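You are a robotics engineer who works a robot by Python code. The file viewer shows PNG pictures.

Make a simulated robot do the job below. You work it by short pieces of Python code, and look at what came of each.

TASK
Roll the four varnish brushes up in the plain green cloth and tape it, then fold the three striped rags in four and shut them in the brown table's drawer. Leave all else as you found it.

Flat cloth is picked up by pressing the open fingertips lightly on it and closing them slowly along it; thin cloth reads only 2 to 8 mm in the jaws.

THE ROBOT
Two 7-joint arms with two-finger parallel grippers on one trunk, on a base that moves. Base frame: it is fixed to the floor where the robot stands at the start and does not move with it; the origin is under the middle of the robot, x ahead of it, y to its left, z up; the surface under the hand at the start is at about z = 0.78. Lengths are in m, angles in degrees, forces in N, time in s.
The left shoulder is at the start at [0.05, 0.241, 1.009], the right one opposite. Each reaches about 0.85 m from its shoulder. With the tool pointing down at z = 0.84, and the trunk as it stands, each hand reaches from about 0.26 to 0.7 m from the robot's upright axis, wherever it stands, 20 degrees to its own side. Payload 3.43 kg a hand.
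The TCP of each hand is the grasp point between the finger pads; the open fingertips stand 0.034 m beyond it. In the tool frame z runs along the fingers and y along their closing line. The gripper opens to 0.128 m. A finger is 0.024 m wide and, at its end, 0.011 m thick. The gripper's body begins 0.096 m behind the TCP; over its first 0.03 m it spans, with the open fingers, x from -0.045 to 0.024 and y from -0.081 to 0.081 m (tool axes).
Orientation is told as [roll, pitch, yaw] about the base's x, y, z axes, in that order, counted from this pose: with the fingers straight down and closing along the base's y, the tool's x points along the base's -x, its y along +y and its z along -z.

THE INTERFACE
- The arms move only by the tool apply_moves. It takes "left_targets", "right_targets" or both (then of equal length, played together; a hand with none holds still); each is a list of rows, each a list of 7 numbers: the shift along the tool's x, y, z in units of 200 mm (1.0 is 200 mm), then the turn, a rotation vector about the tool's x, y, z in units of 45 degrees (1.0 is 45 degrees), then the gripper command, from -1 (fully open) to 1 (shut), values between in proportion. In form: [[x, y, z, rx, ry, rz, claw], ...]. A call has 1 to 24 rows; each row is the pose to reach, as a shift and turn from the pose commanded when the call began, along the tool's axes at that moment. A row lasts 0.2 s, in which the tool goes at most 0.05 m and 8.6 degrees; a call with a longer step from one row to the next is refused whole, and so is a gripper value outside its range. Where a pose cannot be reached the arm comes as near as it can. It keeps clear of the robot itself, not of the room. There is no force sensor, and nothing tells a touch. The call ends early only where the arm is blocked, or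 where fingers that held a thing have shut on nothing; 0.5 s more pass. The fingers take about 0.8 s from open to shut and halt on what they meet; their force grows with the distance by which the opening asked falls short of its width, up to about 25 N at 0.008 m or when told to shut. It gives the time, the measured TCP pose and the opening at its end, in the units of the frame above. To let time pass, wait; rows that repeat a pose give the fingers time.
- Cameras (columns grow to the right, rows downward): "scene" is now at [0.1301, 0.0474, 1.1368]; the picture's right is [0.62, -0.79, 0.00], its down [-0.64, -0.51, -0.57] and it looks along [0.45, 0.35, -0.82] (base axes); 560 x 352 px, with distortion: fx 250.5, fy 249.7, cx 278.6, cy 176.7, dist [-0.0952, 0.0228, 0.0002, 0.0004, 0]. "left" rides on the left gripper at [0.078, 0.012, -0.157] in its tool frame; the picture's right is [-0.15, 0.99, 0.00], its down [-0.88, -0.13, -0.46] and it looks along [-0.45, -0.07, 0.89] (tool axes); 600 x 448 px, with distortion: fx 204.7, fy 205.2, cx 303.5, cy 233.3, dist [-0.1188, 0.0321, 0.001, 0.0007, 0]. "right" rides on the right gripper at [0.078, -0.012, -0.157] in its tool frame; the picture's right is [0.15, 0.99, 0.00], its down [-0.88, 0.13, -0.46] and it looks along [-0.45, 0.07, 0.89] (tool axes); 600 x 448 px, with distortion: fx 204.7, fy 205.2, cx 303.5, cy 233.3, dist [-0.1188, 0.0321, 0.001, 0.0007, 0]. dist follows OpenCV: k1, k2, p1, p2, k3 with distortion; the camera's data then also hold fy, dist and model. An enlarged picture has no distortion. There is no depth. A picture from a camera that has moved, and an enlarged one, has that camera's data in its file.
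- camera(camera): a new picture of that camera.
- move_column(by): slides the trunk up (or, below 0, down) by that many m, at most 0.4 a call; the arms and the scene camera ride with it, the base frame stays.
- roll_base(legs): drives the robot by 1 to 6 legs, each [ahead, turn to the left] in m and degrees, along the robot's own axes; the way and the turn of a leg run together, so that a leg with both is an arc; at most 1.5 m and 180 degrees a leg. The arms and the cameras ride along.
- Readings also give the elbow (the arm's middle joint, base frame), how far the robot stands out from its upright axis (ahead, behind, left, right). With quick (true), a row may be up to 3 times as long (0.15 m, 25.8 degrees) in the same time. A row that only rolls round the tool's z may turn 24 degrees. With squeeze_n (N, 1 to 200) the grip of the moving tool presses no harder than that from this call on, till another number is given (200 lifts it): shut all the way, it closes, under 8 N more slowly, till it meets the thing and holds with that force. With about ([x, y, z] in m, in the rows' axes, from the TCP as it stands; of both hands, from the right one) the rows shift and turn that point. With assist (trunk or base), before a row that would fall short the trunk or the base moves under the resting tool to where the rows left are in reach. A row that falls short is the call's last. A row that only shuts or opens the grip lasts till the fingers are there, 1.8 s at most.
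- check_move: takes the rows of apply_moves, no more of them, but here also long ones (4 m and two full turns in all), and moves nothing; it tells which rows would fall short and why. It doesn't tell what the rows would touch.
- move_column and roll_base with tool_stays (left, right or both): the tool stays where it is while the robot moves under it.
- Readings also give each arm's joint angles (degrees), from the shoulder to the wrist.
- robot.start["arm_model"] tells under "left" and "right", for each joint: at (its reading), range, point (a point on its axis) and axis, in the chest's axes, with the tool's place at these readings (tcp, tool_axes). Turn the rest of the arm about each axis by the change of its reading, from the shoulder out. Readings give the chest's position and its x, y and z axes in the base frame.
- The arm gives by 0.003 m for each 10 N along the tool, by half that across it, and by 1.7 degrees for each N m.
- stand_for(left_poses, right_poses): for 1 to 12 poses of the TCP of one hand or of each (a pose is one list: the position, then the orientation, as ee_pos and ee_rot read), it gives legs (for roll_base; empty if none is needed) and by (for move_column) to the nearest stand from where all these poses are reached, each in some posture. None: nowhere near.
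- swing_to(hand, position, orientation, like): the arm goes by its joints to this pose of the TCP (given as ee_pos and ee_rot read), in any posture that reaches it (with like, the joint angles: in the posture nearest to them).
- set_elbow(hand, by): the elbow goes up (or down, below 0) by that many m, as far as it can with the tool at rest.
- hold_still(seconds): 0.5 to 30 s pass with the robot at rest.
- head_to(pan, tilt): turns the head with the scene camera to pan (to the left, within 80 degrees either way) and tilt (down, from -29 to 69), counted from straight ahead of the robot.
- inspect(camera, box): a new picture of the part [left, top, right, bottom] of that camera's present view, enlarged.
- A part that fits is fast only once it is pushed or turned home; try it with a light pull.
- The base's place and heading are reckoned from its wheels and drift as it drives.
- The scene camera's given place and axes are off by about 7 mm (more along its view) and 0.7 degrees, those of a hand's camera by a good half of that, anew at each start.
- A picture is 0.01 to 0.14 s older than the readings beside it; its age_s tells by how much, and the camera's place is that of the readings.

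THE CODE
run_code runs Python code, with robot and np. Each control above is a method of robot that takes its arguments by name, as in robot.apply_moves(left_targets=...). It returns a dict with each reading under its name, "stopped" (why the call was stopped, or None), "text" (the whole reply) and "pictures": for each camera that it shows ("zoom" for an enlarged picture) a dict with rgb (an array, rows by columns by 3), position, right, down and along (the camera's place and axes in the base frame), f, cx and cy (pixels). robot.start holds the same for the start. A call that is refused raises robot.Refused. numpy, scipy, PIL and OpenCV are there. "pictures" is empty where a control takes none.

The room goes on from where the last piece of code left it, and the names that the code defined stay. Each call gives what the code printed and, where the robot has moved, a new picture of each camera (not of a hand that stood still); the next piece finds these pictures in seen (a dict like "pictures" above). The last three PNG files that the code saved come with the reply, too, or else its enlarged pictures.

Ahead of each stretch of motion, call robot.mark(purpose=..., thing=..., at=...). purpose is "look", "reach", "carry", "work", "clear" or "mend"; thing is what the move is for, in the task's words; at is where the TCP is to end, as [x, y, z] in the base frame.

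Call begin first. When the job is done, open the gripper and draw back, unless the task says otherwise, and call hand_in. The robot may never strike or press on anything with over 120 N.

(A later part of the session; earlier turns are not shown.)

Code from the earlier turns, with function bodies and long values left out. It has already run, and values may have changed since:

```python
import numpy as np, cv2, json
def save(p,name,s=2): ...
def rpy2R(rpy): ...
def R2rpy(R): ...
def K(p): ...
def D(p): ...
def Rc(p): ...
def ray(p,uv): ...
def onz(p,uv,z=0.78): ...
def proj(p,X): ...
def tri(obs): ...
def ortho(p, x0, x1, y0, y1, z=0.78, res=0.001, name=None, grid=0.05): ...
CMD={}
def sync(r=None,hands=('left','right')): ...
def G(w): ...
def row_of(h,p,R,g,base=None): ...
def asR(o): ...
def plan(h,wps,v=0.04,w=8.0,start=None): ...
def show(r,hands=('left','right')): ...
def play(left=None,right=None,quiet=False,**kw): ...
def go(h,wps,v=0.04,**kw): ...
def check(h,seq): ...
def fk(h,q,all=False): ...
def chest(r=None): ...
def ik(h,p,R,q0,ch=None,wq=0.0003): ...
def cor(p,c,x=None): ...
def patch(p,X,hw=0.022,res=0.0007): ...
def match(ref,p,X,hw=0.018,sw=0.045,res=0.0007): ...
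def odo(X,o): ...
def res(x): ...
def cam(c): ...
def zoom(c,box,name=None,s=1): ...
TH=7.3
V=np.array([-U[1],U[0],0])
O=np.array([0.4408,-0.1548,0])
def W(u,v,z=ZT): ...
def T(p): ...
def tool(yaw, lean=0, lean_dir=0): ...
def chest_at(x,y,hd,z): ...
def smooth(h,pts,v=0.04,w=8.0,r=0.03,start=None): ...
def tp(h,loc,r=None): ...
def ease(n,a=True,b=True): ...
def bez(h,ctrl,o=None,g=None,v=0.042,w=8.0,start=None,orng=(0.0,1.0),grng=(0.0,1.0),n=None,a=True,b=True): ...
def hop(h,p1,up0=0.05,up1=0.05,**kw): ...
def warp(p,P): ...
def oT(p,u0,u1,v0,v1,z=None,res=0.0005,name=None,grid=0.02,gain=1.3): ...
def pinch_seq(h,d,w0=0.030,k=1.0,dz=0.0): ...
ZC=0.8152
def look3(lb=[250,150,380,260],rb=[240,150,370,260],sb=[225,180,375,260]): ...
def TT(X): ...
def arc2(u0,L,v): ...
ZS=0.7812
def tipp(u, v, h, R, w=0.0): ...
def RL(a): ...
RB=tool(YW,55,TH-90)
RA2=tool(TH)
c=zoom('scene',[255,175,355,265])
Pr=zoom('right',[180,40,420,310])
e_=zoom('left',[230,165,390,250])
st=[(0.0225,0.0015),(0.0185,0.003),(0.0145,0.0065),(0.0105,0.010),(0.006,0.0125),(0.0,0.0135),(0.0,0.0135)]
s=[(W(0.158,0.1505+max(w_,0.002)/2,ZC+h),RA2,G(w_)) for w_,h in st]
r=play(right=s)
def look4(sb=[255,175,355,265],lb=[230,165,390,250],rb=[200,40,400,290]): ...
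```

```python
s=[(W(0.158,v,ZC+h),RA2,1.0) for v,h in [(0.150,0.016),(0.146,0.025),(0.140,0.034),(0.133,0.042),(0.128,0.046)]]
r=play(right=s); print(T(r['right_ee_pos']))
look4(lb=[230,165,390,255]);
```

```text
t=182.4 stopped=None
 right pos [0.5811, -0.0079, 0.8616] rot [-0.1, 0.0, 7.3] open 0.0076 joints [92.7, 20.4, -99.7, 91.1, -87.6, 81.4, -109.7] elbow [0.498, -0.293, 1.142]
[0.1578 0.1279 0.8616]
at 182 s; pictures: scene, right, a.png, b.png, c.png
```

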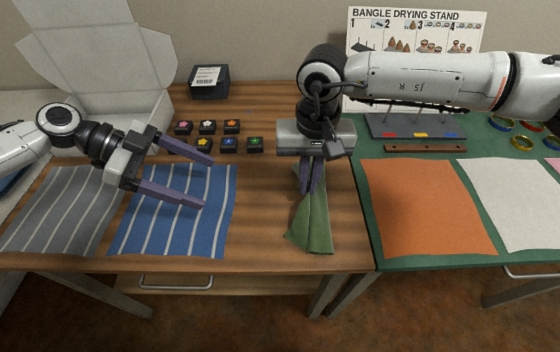

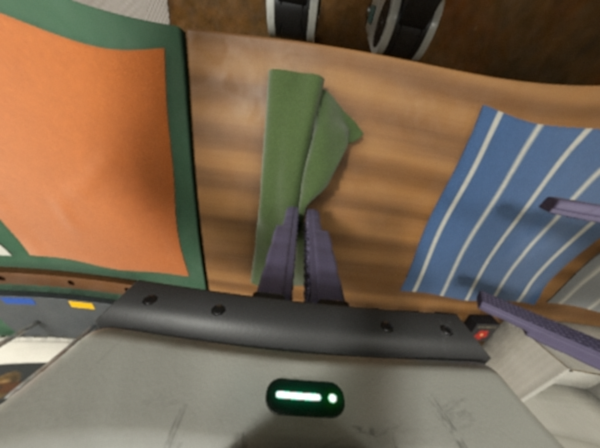

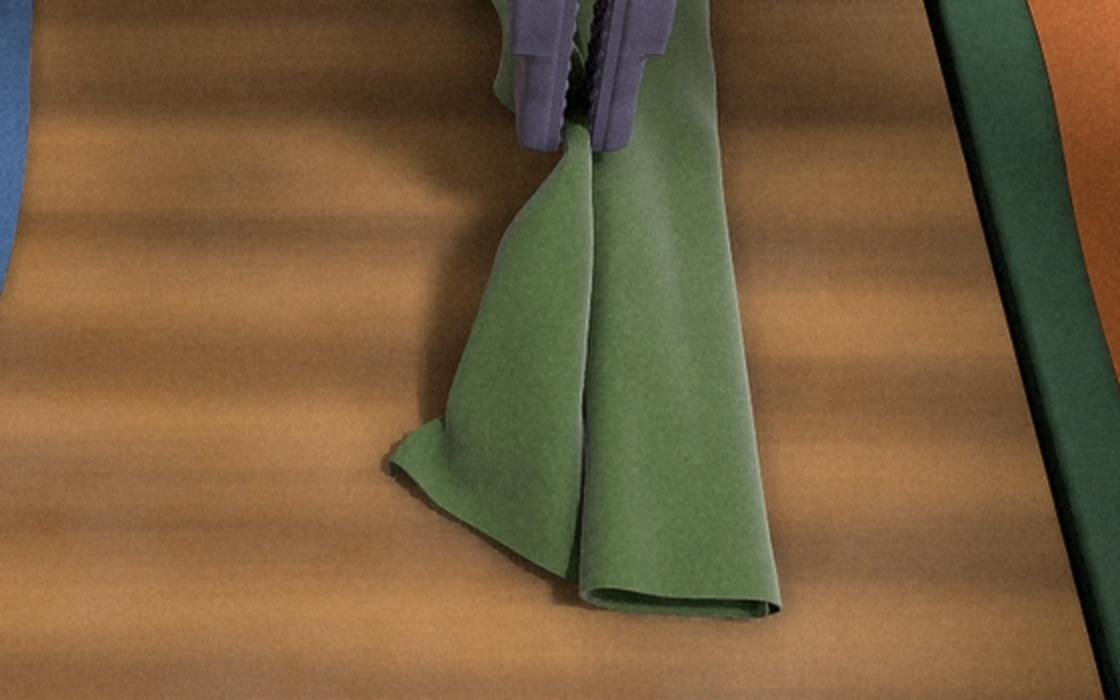

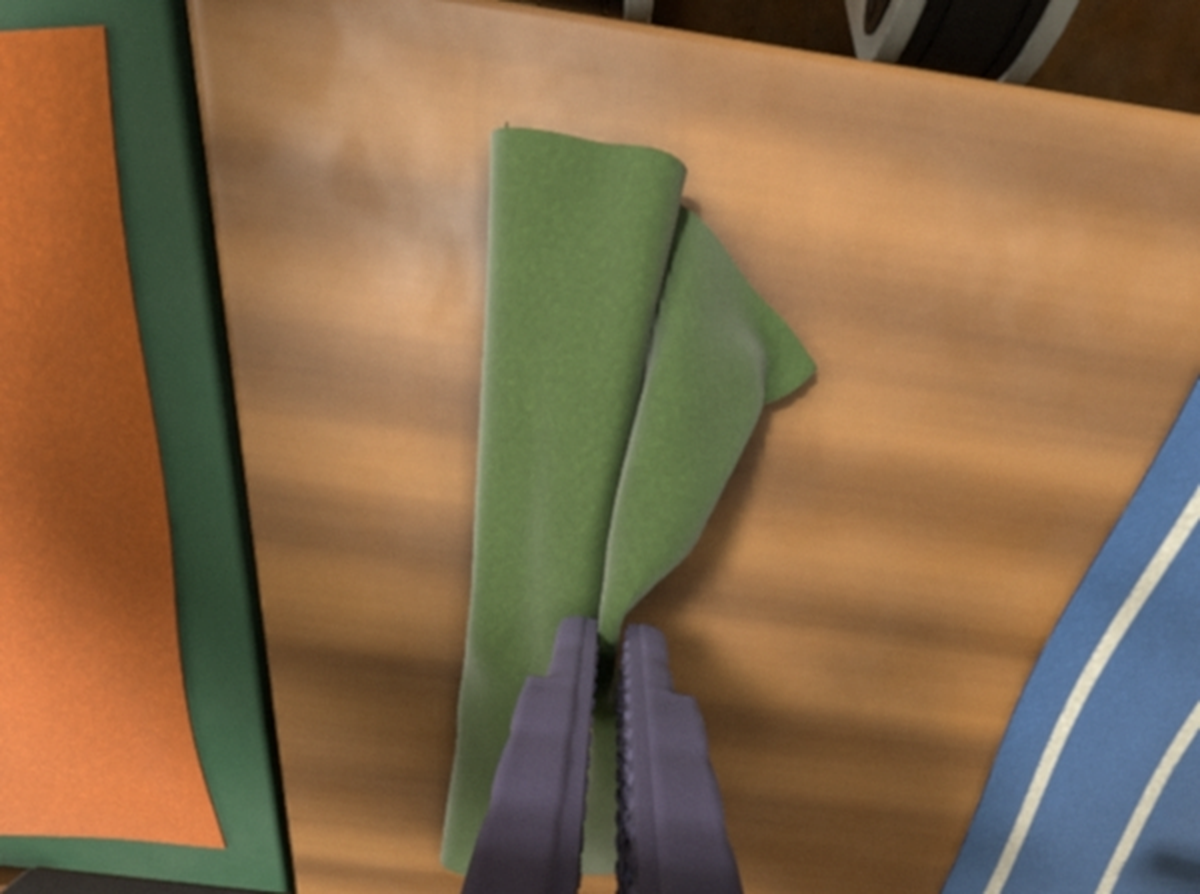

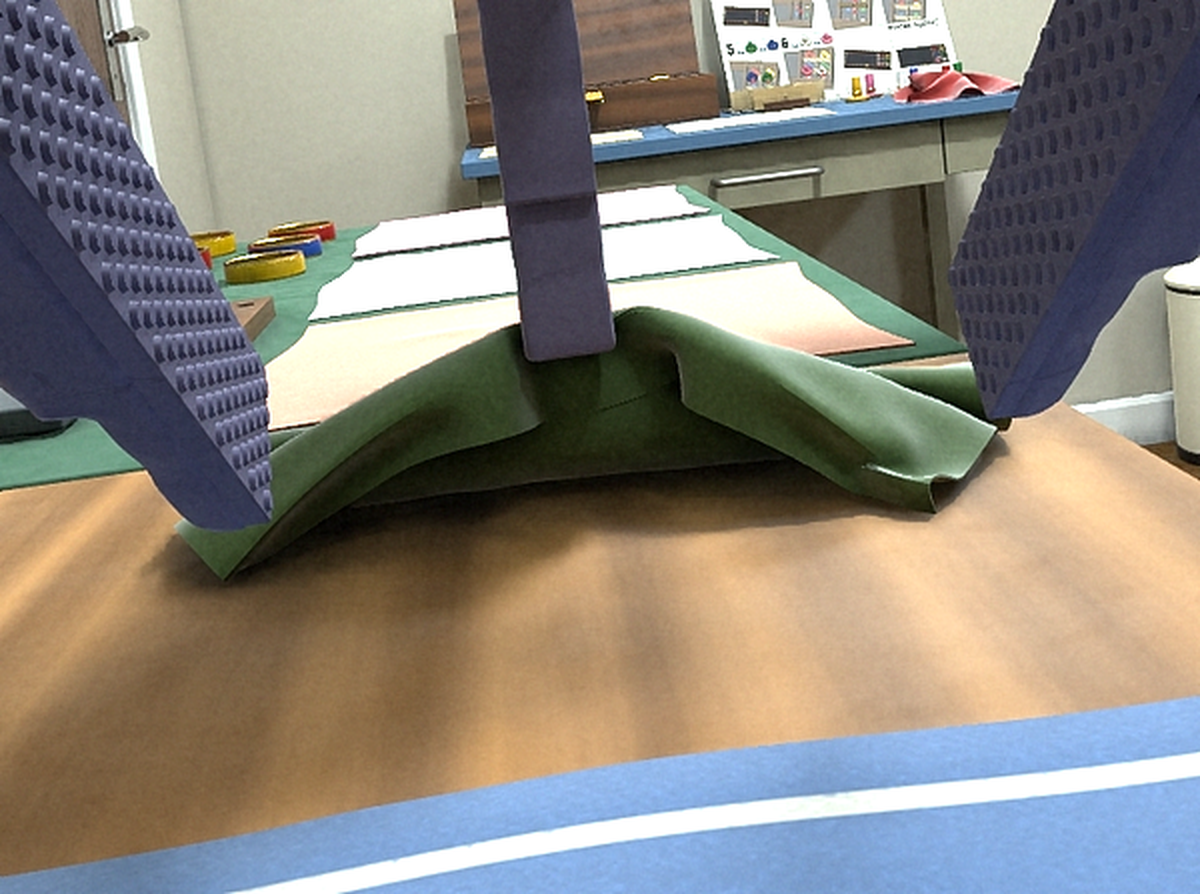

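```python
e_=zoom('left',[230,165,390,255])
def onv(p,uv,v):
    d=ray(p,uv); o=np.array(p['position']); t=(v-(o-O)@V)/(d@V); return o+d*t
for xy in [(683,404),(540,425),(770,450),(420,462),(570,358)]:
    print(xy,TT(onv(e_,(599.5-xy[0]/2,446.5-xy[1]/2),0.15 if xy[0]!=570 else 0.143)))
robot.mark(purpose="work",thing="green cloth's free edge, over the roll",at=list(tipp(0.158,0.142,0.002,RB)))
s=bez('left',[tipp(0.158,0.26,0.02,RB),tipp(0.158,0.22,0.002,RB),tipp(0.158,0.175,0.002,RB)],g=G(0.044),v=0.03,grng=(0,0.7),b=False)
s+=plan('left',[dict(p=tipp(0.158,0.142,0.002,RB),v=0.009)],start=s[-1])
check('left',s)
r=play(left=s)
look4(lb=[230,130,390,250]);
```

```text
(683, 404) [132.  150.   31.5]
(540, 425) [171.5 150.   31.3]
(770, 450) [109.6 150.   15.1]
(420, 462) [205.  150.   25.8]
(570, 358) [161.  143.   47.2]
CHECK left every row is in reach
t=185.7 stopped=None
 left pos [0.5745, 0.0333, 0.8103] rot [-0.3, -54.7, -82.5] open 0.0442 joints [59.6, 35.6, -81.2, 90.2, 110.9, -41.6, -59.4] elbow [0.338, 0.429, 1.002]
at 186 s; pictures: scene, left, a.png, b.png, c.png
```

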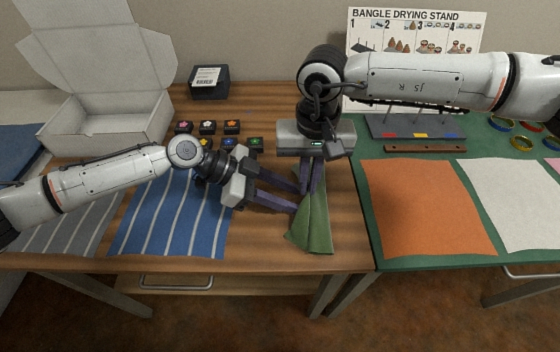

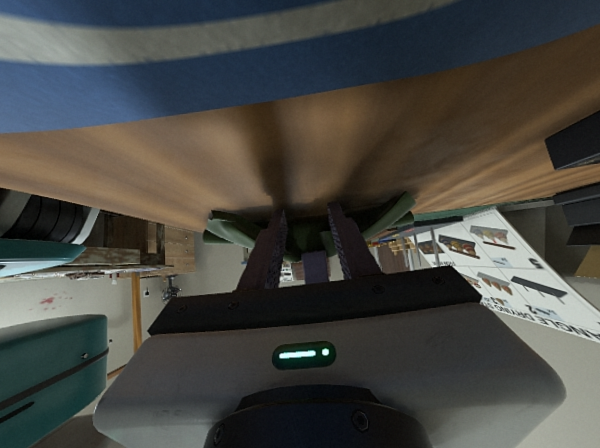

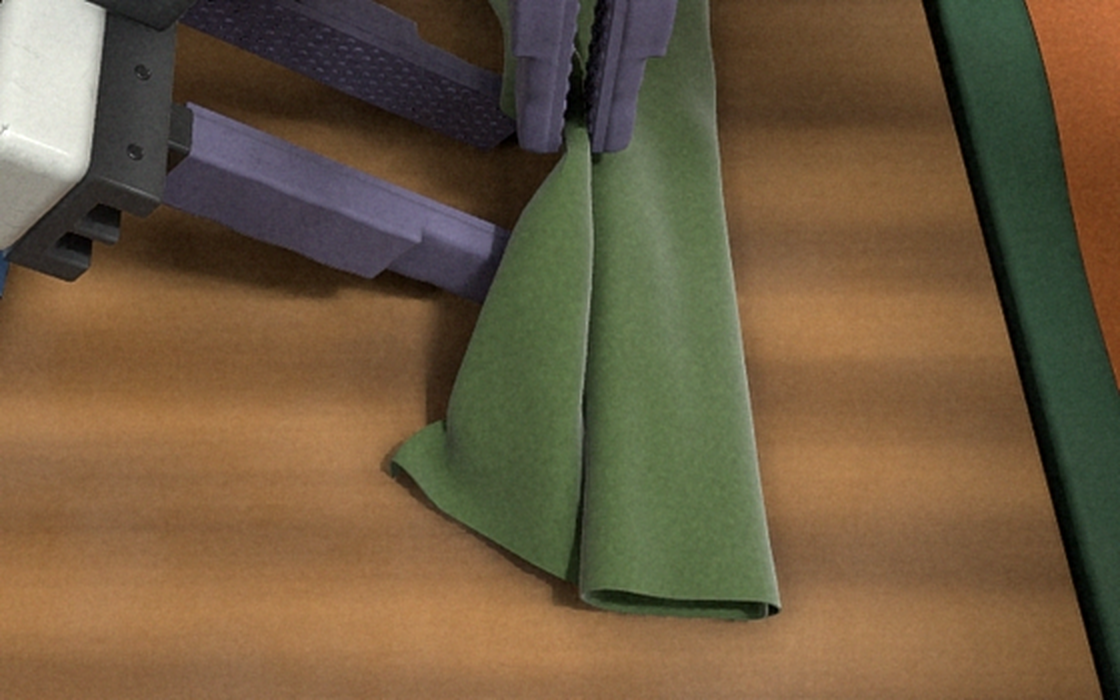

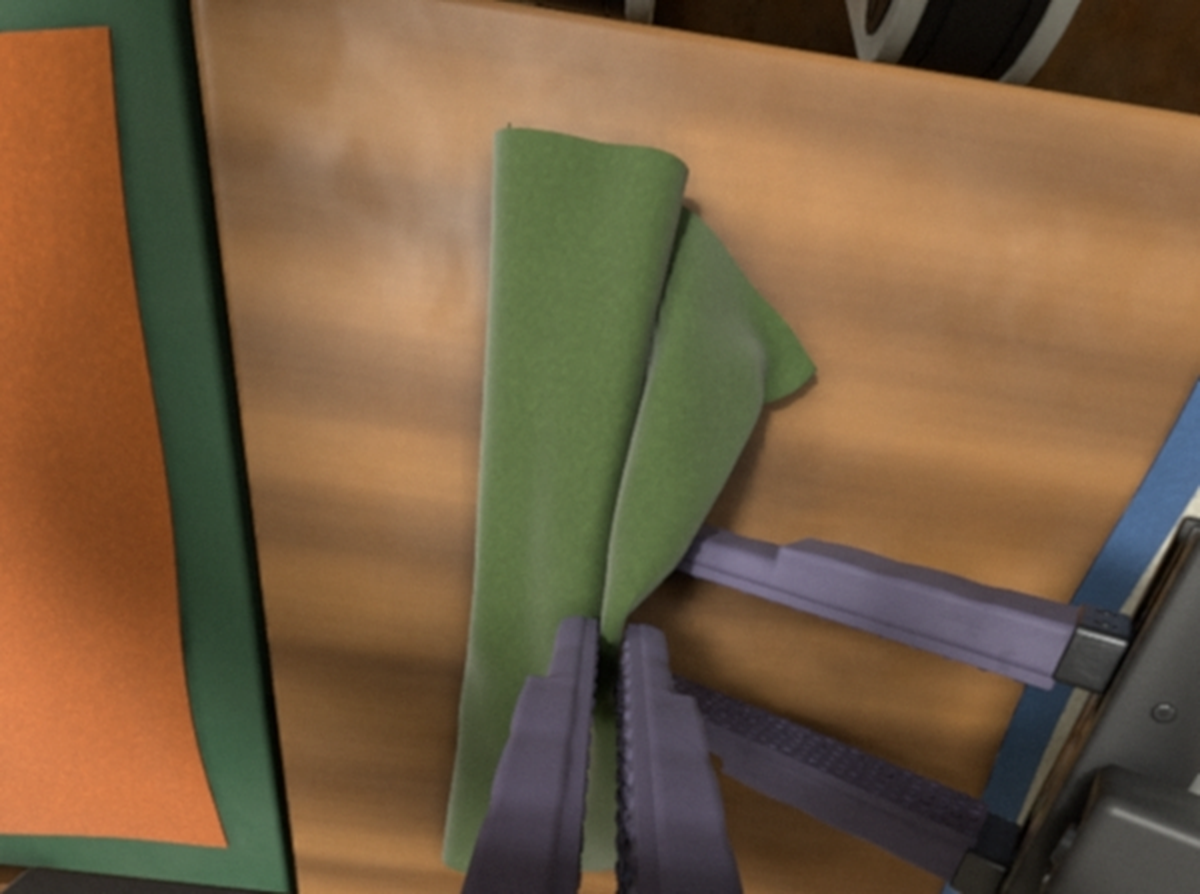

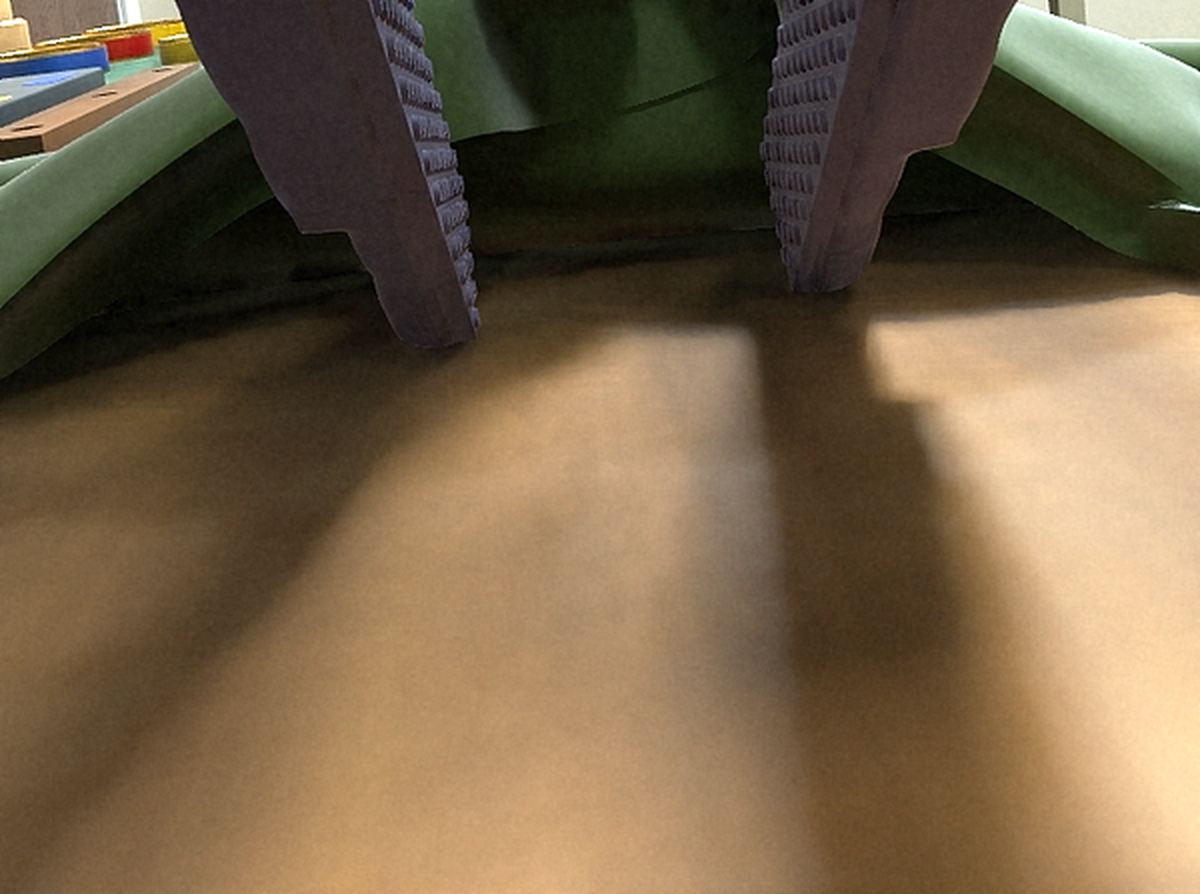

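```python
sl=[(tipp(0.158,v,h,RB),RB,G(w_)) for v,h,w_ in [(0.141,0.003,0.056),(0.139,0.005,0.068),(0.138,0.008,0.080),(0.137,0.010,0.086),(0.137,0.010,0.086)]]
sr=[(W(0.158,v,ZC+h),RA2,g_) for v,h,g_ in [(0.128,0.045,1.0),(0.128,0.043,1.0),(0.127,0.041,1.0),(0.126,0.039,1.0),(0.126,0.039,G(0.02)),(0.126,0.039,G(0.02)),(0.126,0.041,G(0.02)),(0.124,0.058,G(0.02)),(0.112,0.075,G(0.02)),(0.09,0.085,G(0.02))]]
r=play(left=sl,right=sr)
look4(sb=[255,160,355,265],lb=[200,170,420,280],rb=[230,50,450,300]);
```

```text
t=188.4 stopped=None
 left pos [0.5751, 0.029, 0.8176] rot [-0.4, -54.7, -82.4] open 0.0860 joints [60.5, 35.3, -81.3, 90.8, 110.2, -41.6, -57.6] elbow [0.34, 0.428, 1.005]
 right pos [0.586, -0.0455, 0.9005] rot [-0.1, 0.0, 7.3] open 0.0196 joints [96.2, 27.2, -97.4, 95.4, -85.0, 85.0, -112.4] elbow [0.488, -0.329, 1.161]
at 188 s; pictures: scene, right, left, a.png, b.png, c.png
```

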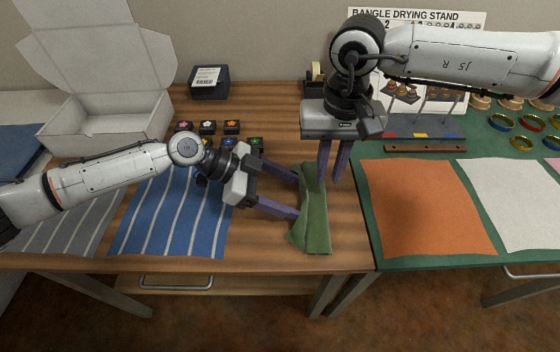

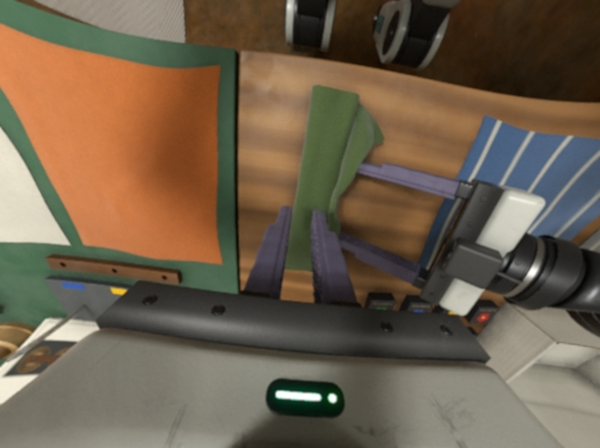

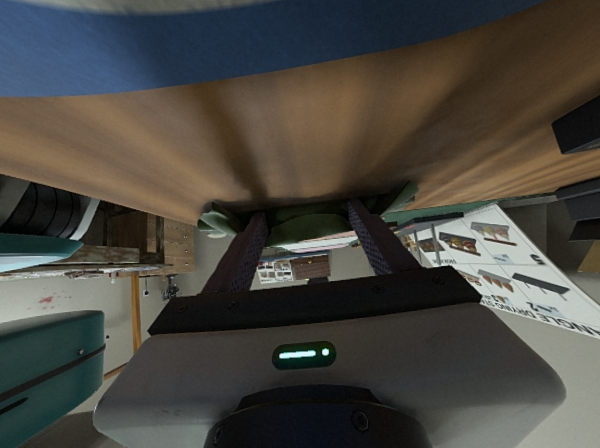

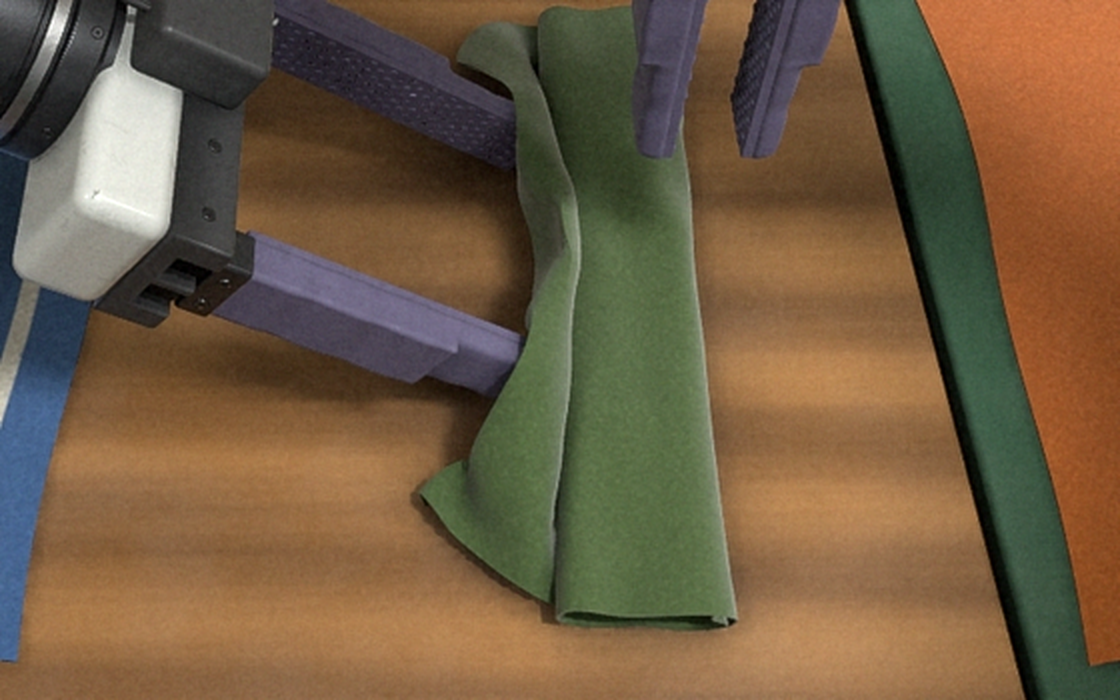

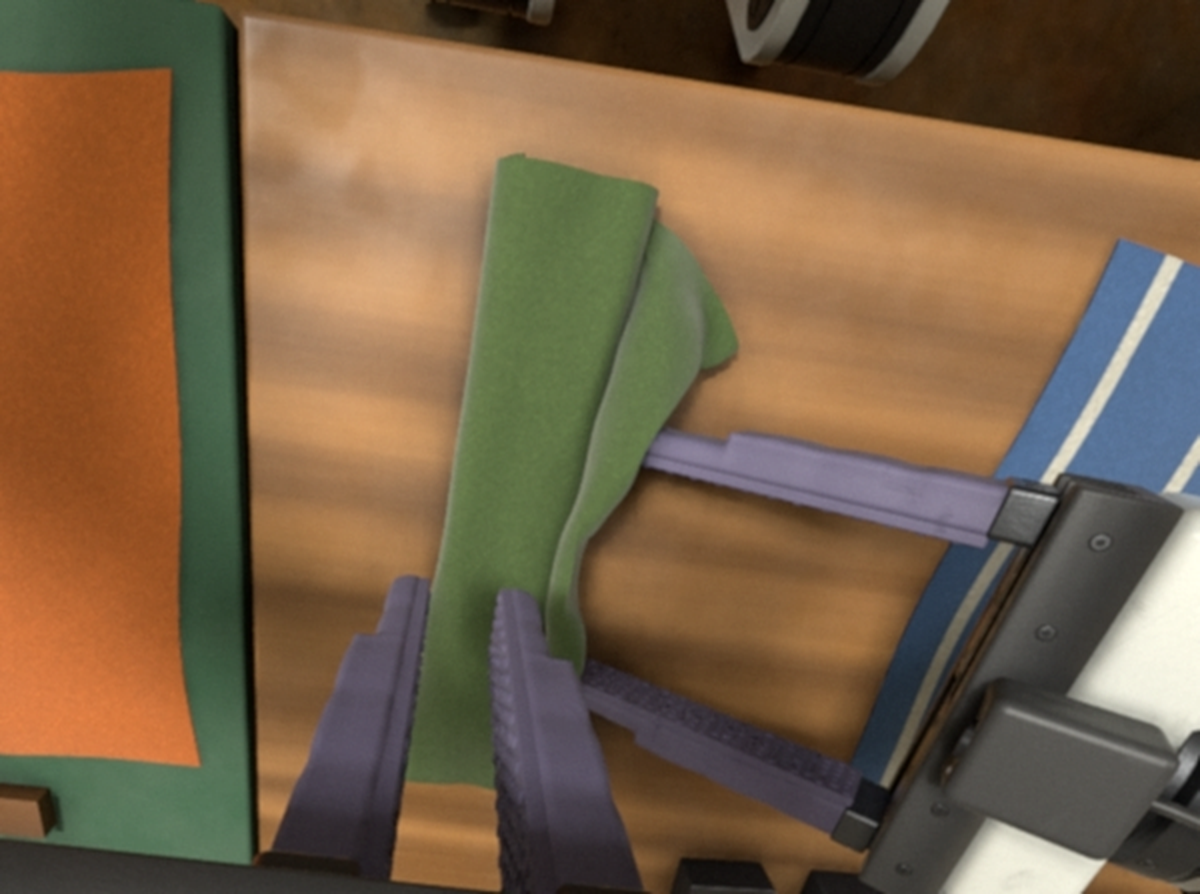

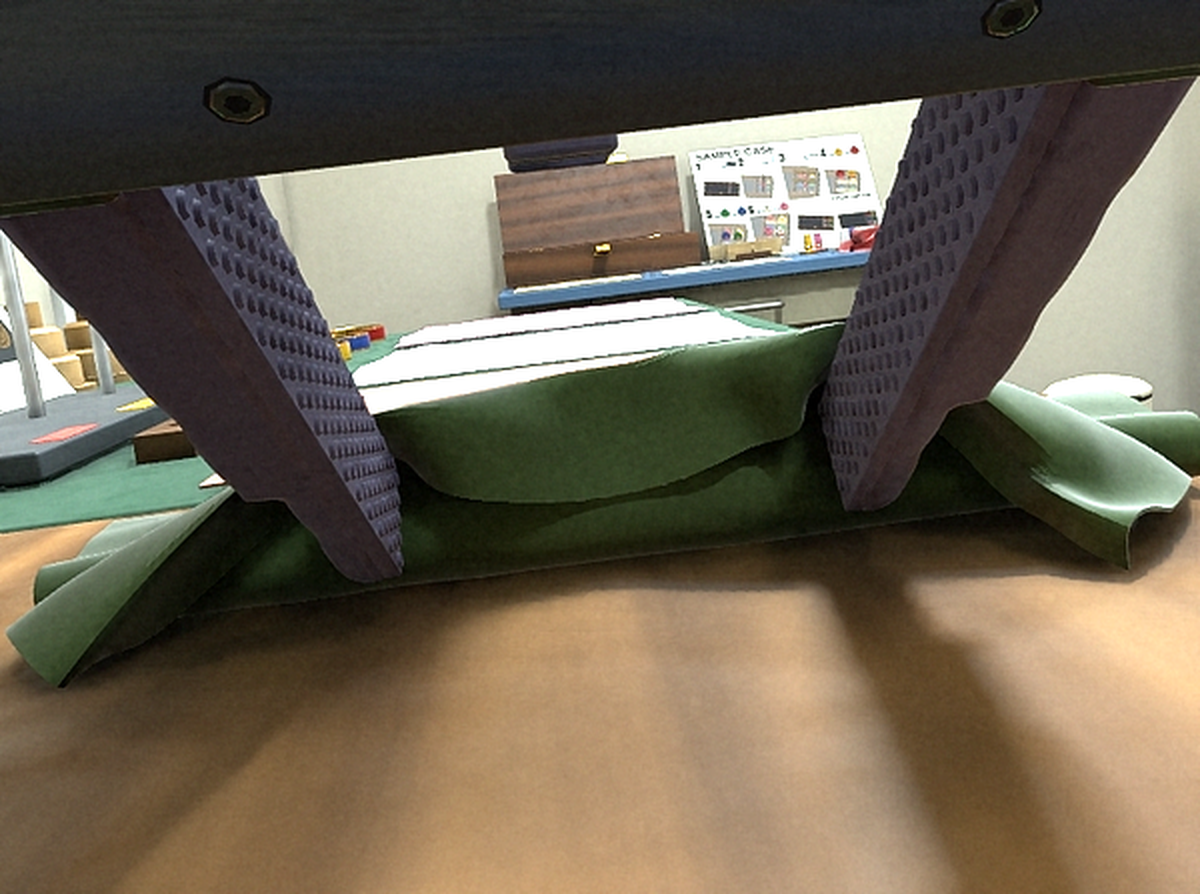

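```python
import inspect as _insp
s=cam('scene'); l=cam('left'); r_=cam('right')
save(s,'s.png',2) if 's' in _insp.signature(save).parameters else None
print(CMD)
```

```text
{'left': [array([0.5766, 0.0288, 0.8193]), array([[-0.0729,  0.9919,  0.1041],
       [ 0.5689,  0.1271, -0.8125],
       [-0.8192, -0.    , -0.5736]]), -0.3437499999999998], 'right': [array([ 0.5861, -0.0455,  0.9002]), array([[-0.9919, -0.1271,  0.    ],
       [-0.1271,  0.9919,  0.    ],
       [ 0.    ,  0.    , -1.    ]]), 0.6875]}
at 188 s; pictures: s.png
```

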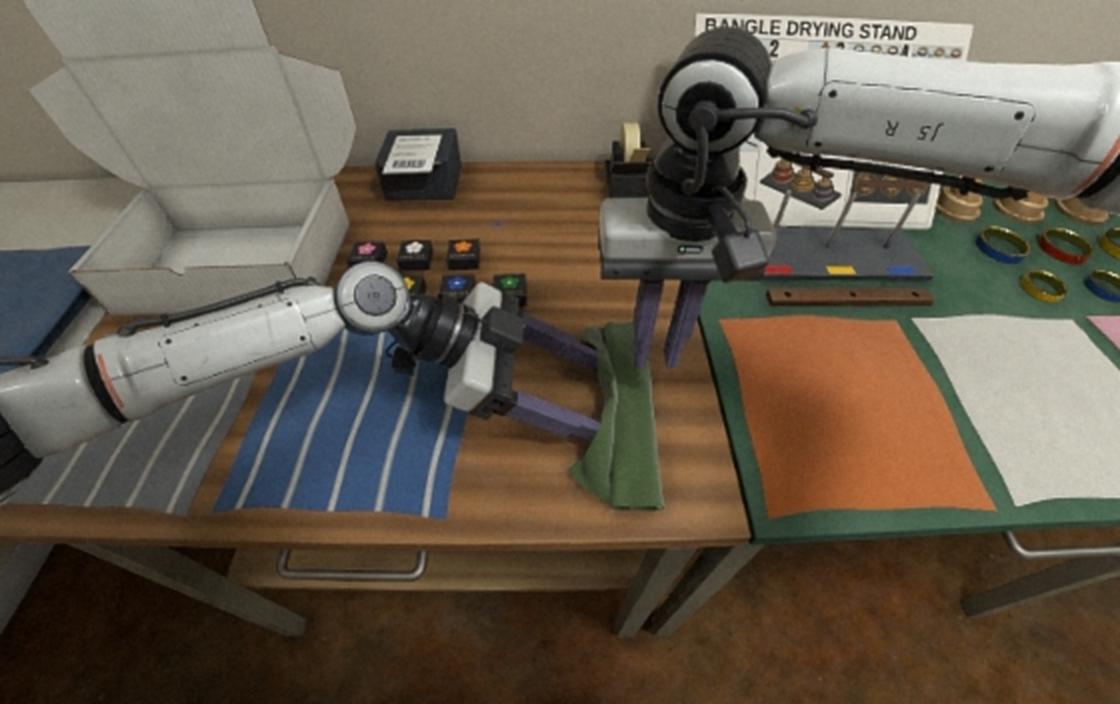

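```python
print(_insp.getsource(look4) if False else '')
look4()
```

```text
at 188 s; pictures: a.png, b.png, c.png
```

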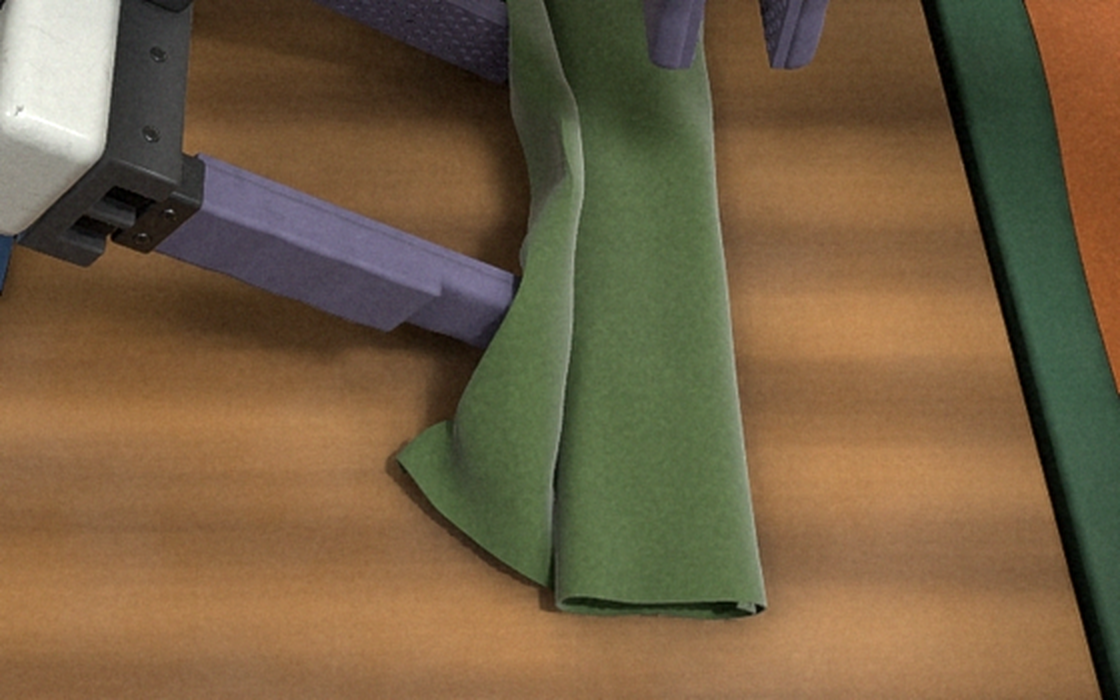

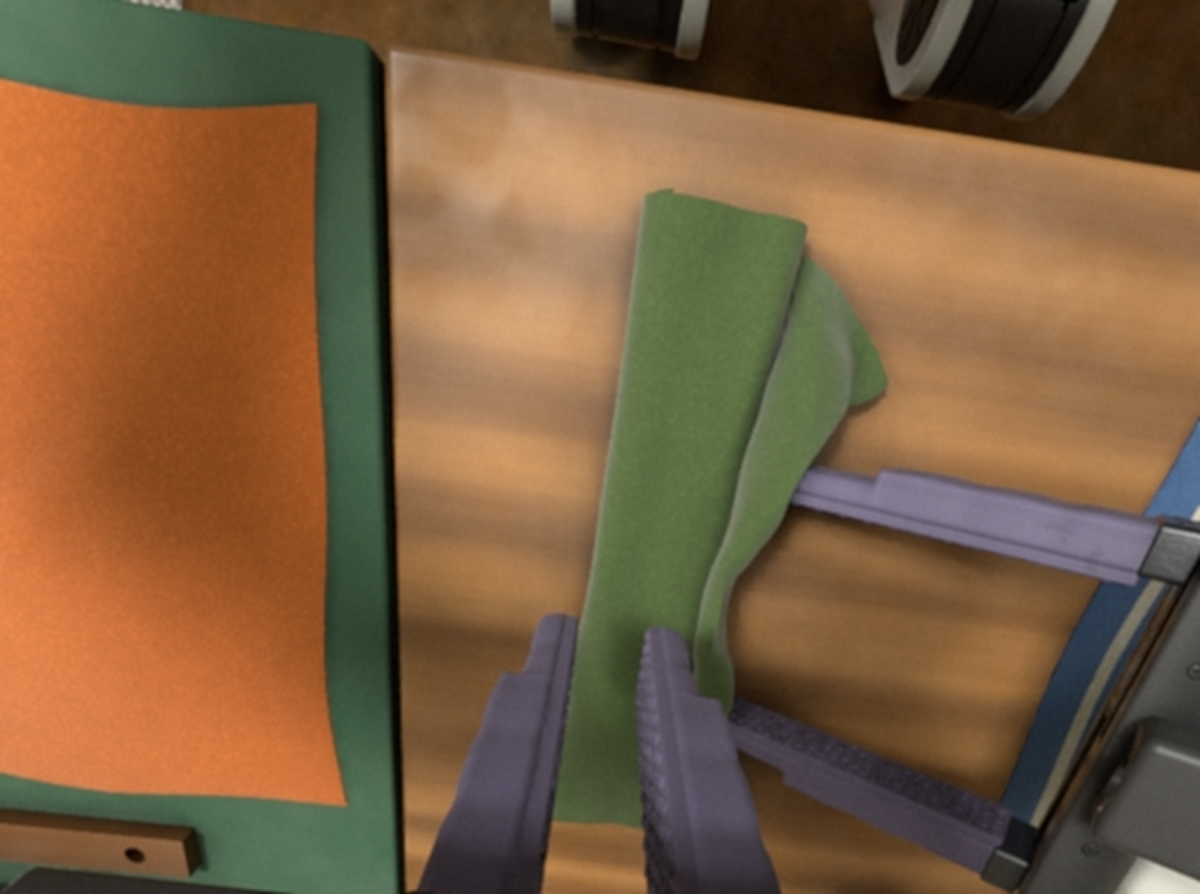

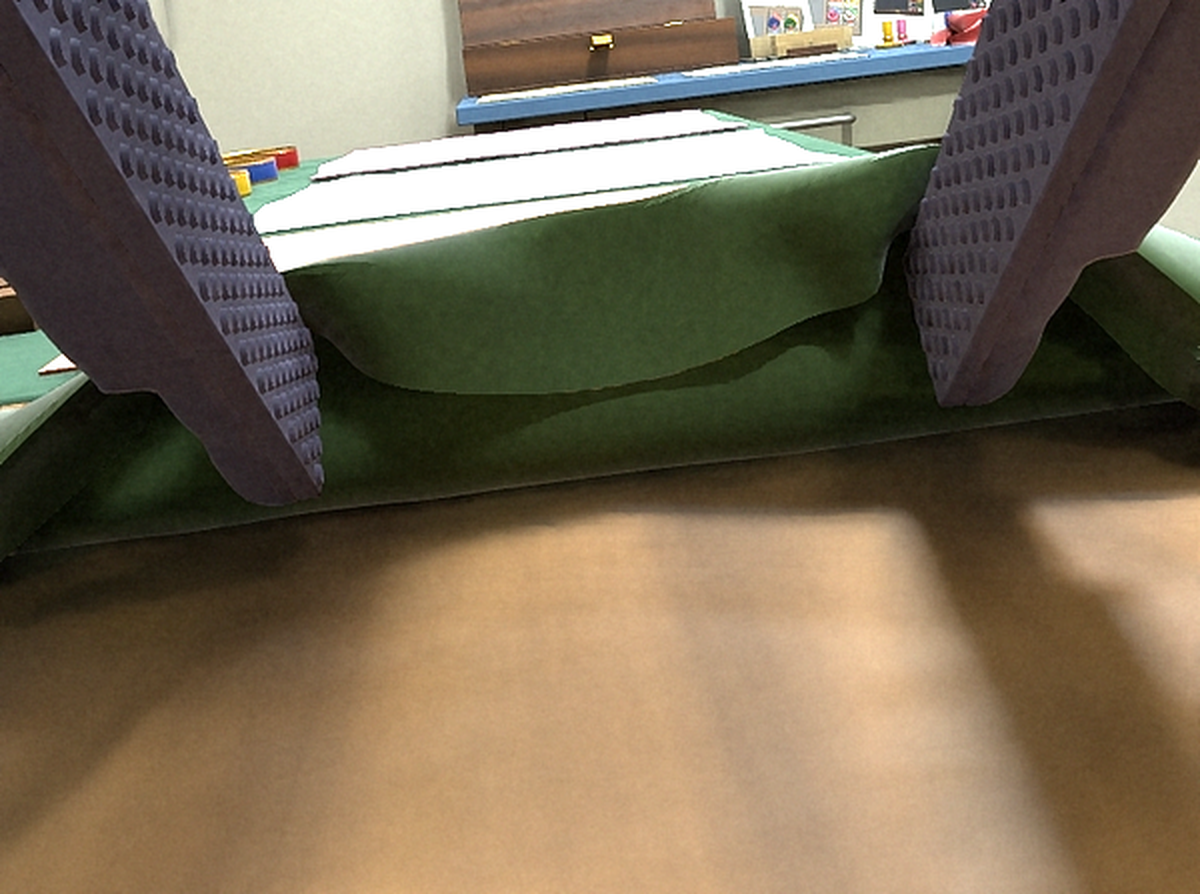

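```python
tgt=tipp(0.158,0.098,0.020,RB)
robot.mark(purpose='work',thing='green cloth',at=[float(x) for x in tgt])
seq=bez('left',[tipp(0.158,0.137,0.027,RB),tipp(0.158,0.120,0.027,RB),tgt],n=8)
print(len(seq)); print([np.round(TT(s[0]),1) for s in seq])
r=play(left=seq)
look4()
```

```text
8
[array([158. , 164.5,  41.9]), array([158. , 162.4,  47.2]), array([158. , 156.8,  51.2]), array([158. , 149.4,  52.5]), array([158. , 141.9,  52. ]), array([158. , 135.1,  50.7]), array([158. , 129.5,  49.2]), array([158. , 125.9,  48.1])]
t=190.2 stopped=None
 left pos [0.5799, -0.0108, 0.8282] rot [-0.4, -54.7, -82.4] open 0.0860 joints [63.5, 30.0, -83.8, 89.8, 107.4, -39.3, -51.5] elbow [0.362, 0.406, 1.01]
at 190 s; pictures: scene, left, a.png, b.png, c.png
```

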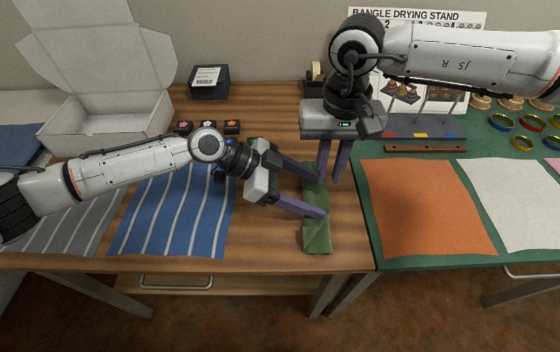

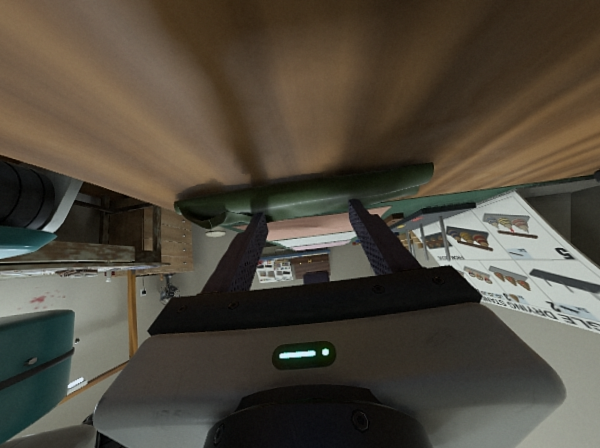

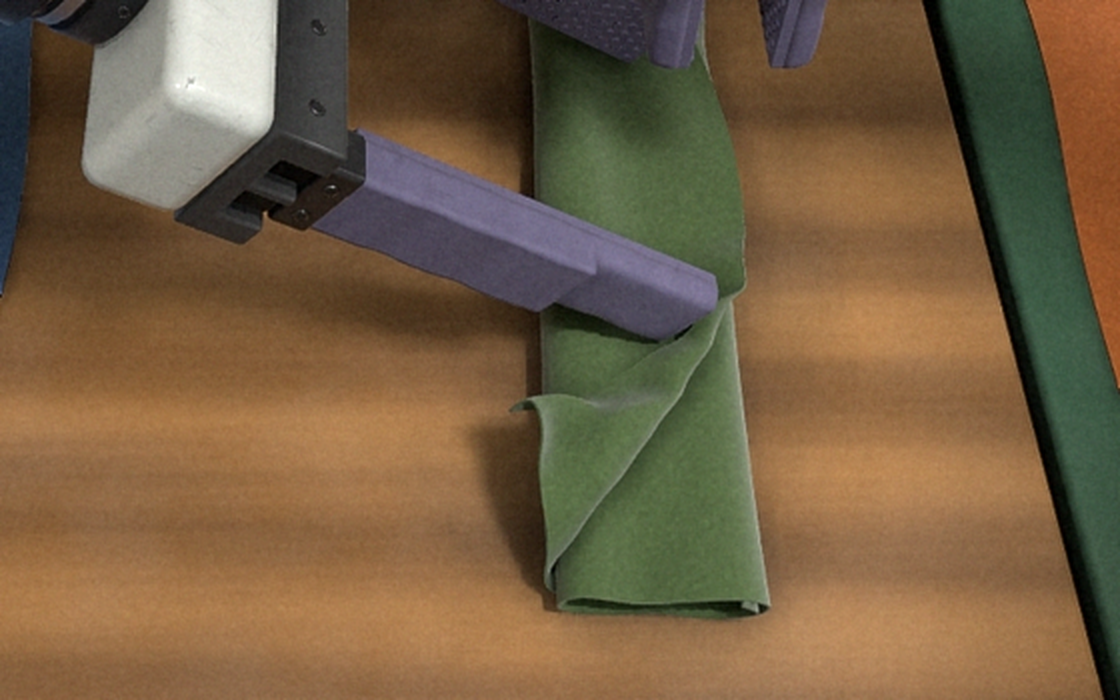

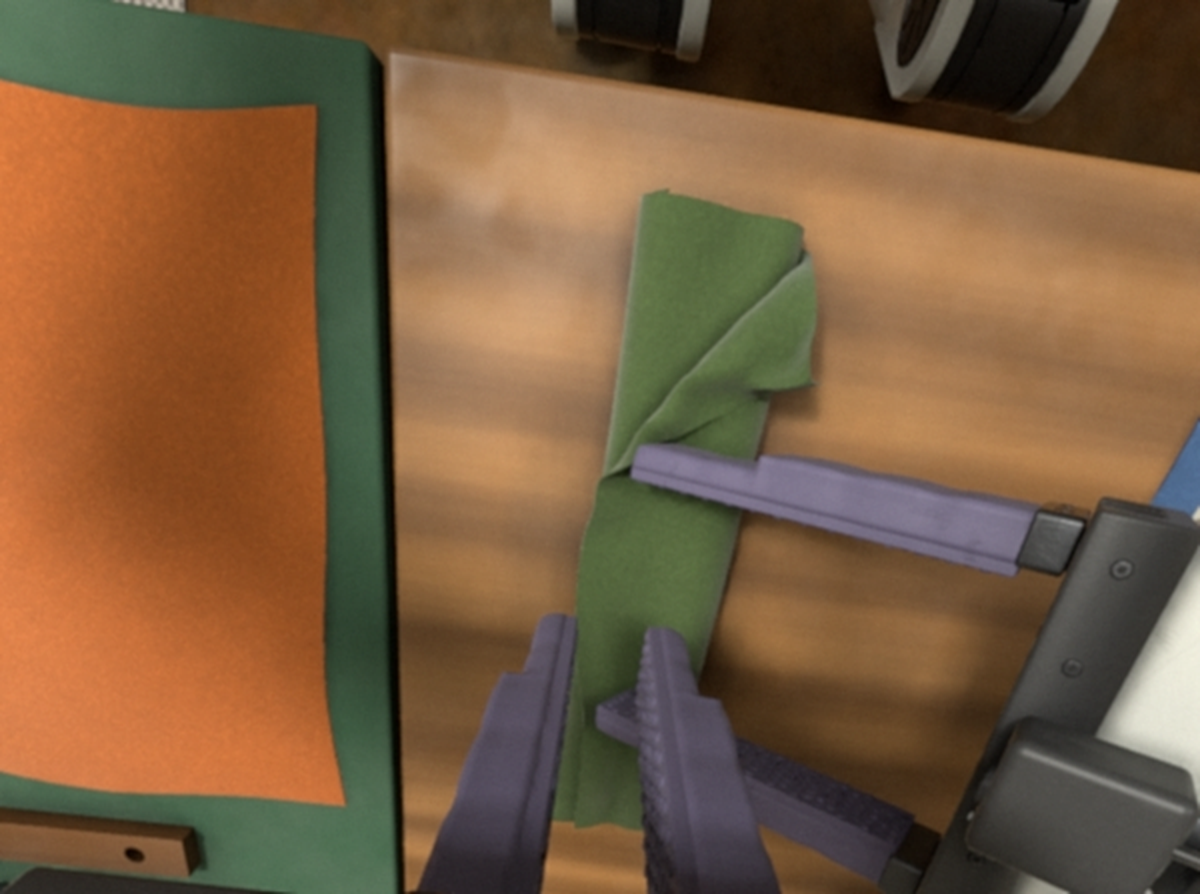

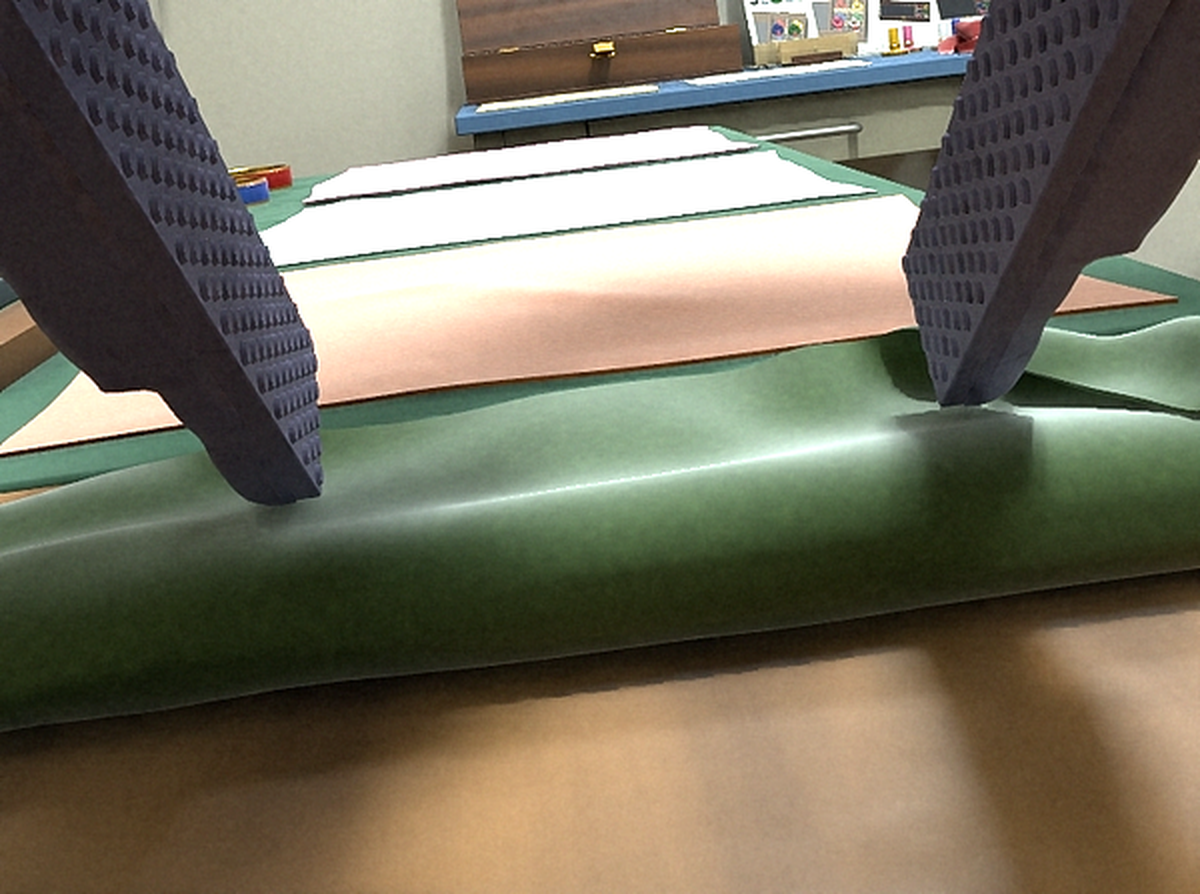

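```python
zl=zoom('left',[165,170,295,250],'a.png')
zr=zoom('right',[290,80,350,170],'b.png')
zs=zoom('scene',[290,200,345,260],'c.png')
for z_ in (zl,zr,zs): print(z_['rgb'].shape, z_['position'], z_['f'])
```

```text
(447, 600, 3) [0.5682 0.1734 0.8583] 879.5
(447, 600, 3) [ 0.5084 -0.0636  1.0545] 909.8
(350, 560, 3) [0.2591 0.0118 1.2687] 1425.4
at 190 s; pictures: a.png, b.png, c.png
```

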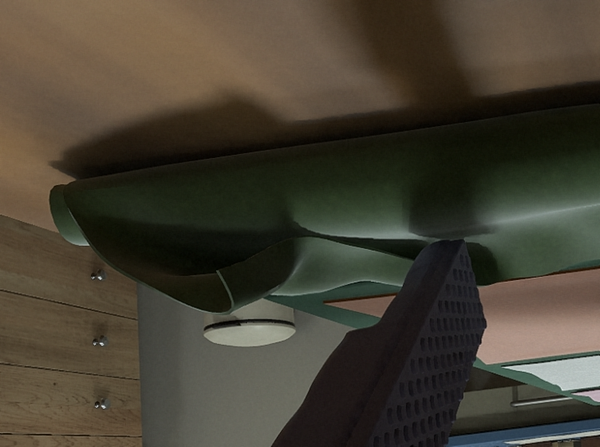

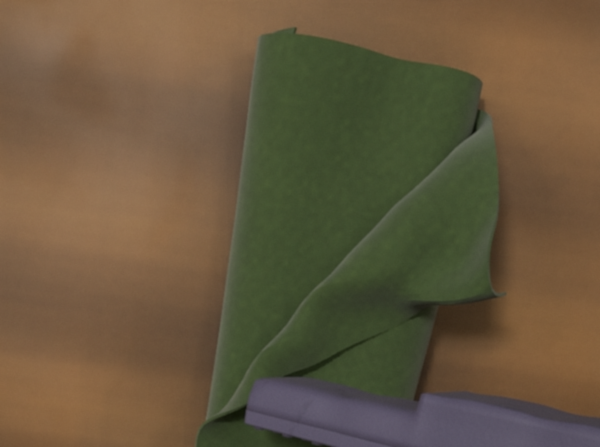

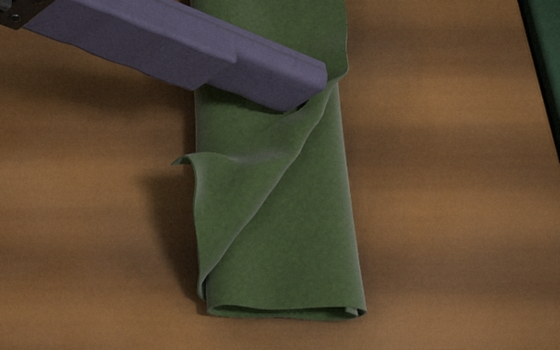

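```python
def tt(obs):
    X=tri(obs)
    X=X[0] if isinstance(X,tuple) else X
    return np.round(TT(X),1)
print('corner',tt([(zl,(216,271)),(zr,(504,295)),(zs,(171,163))]))
print('ridge near corner',tt([(zl,(230,305)),(zr,(491,287)),(zs,(192,156))]))
print('edge touch',tt([(zl,(303,238)),(zr,(420,304)),(zs,(232,161))]))
print('edge at finger',tt([(zr,(215,418)),(zs,(338,78))]))
print('hinge end',tt([(zl,(66,190)),(zr,(479,115)),(zs,(204,298))]))
print('roll near right',tt([(zr,(262,36)),(zs,(364,311))]))
print('roll near left',tt([(zr,(480,80)),(zs,(207,311))]))
s=cam('scene'); rr=cam('right')
oT(rr,0.0,0.32,0.03,0.19,z=ZS+0.016,name='a.png')
zz=zoom('scene',[270,150,370,265])
oT(zz,0.0,0.32,0.03,0.19,z=ZS+0.016,name='b.png')
```

```text
corner [ 75.2 147.9  30.5]
ridge near corner [ 74.4 141.9  36.7]
edge touch [ 81.6 127.3  20.4]
edge at finger [114.5  83.   20.5]
hinge end [ 36.6 137.3   5. ]
roll near right [29.7 82.5  7.7]
roll near left [ 30.6 136.3   5.5]
at 190 s; pictures: a.png, b.png
```

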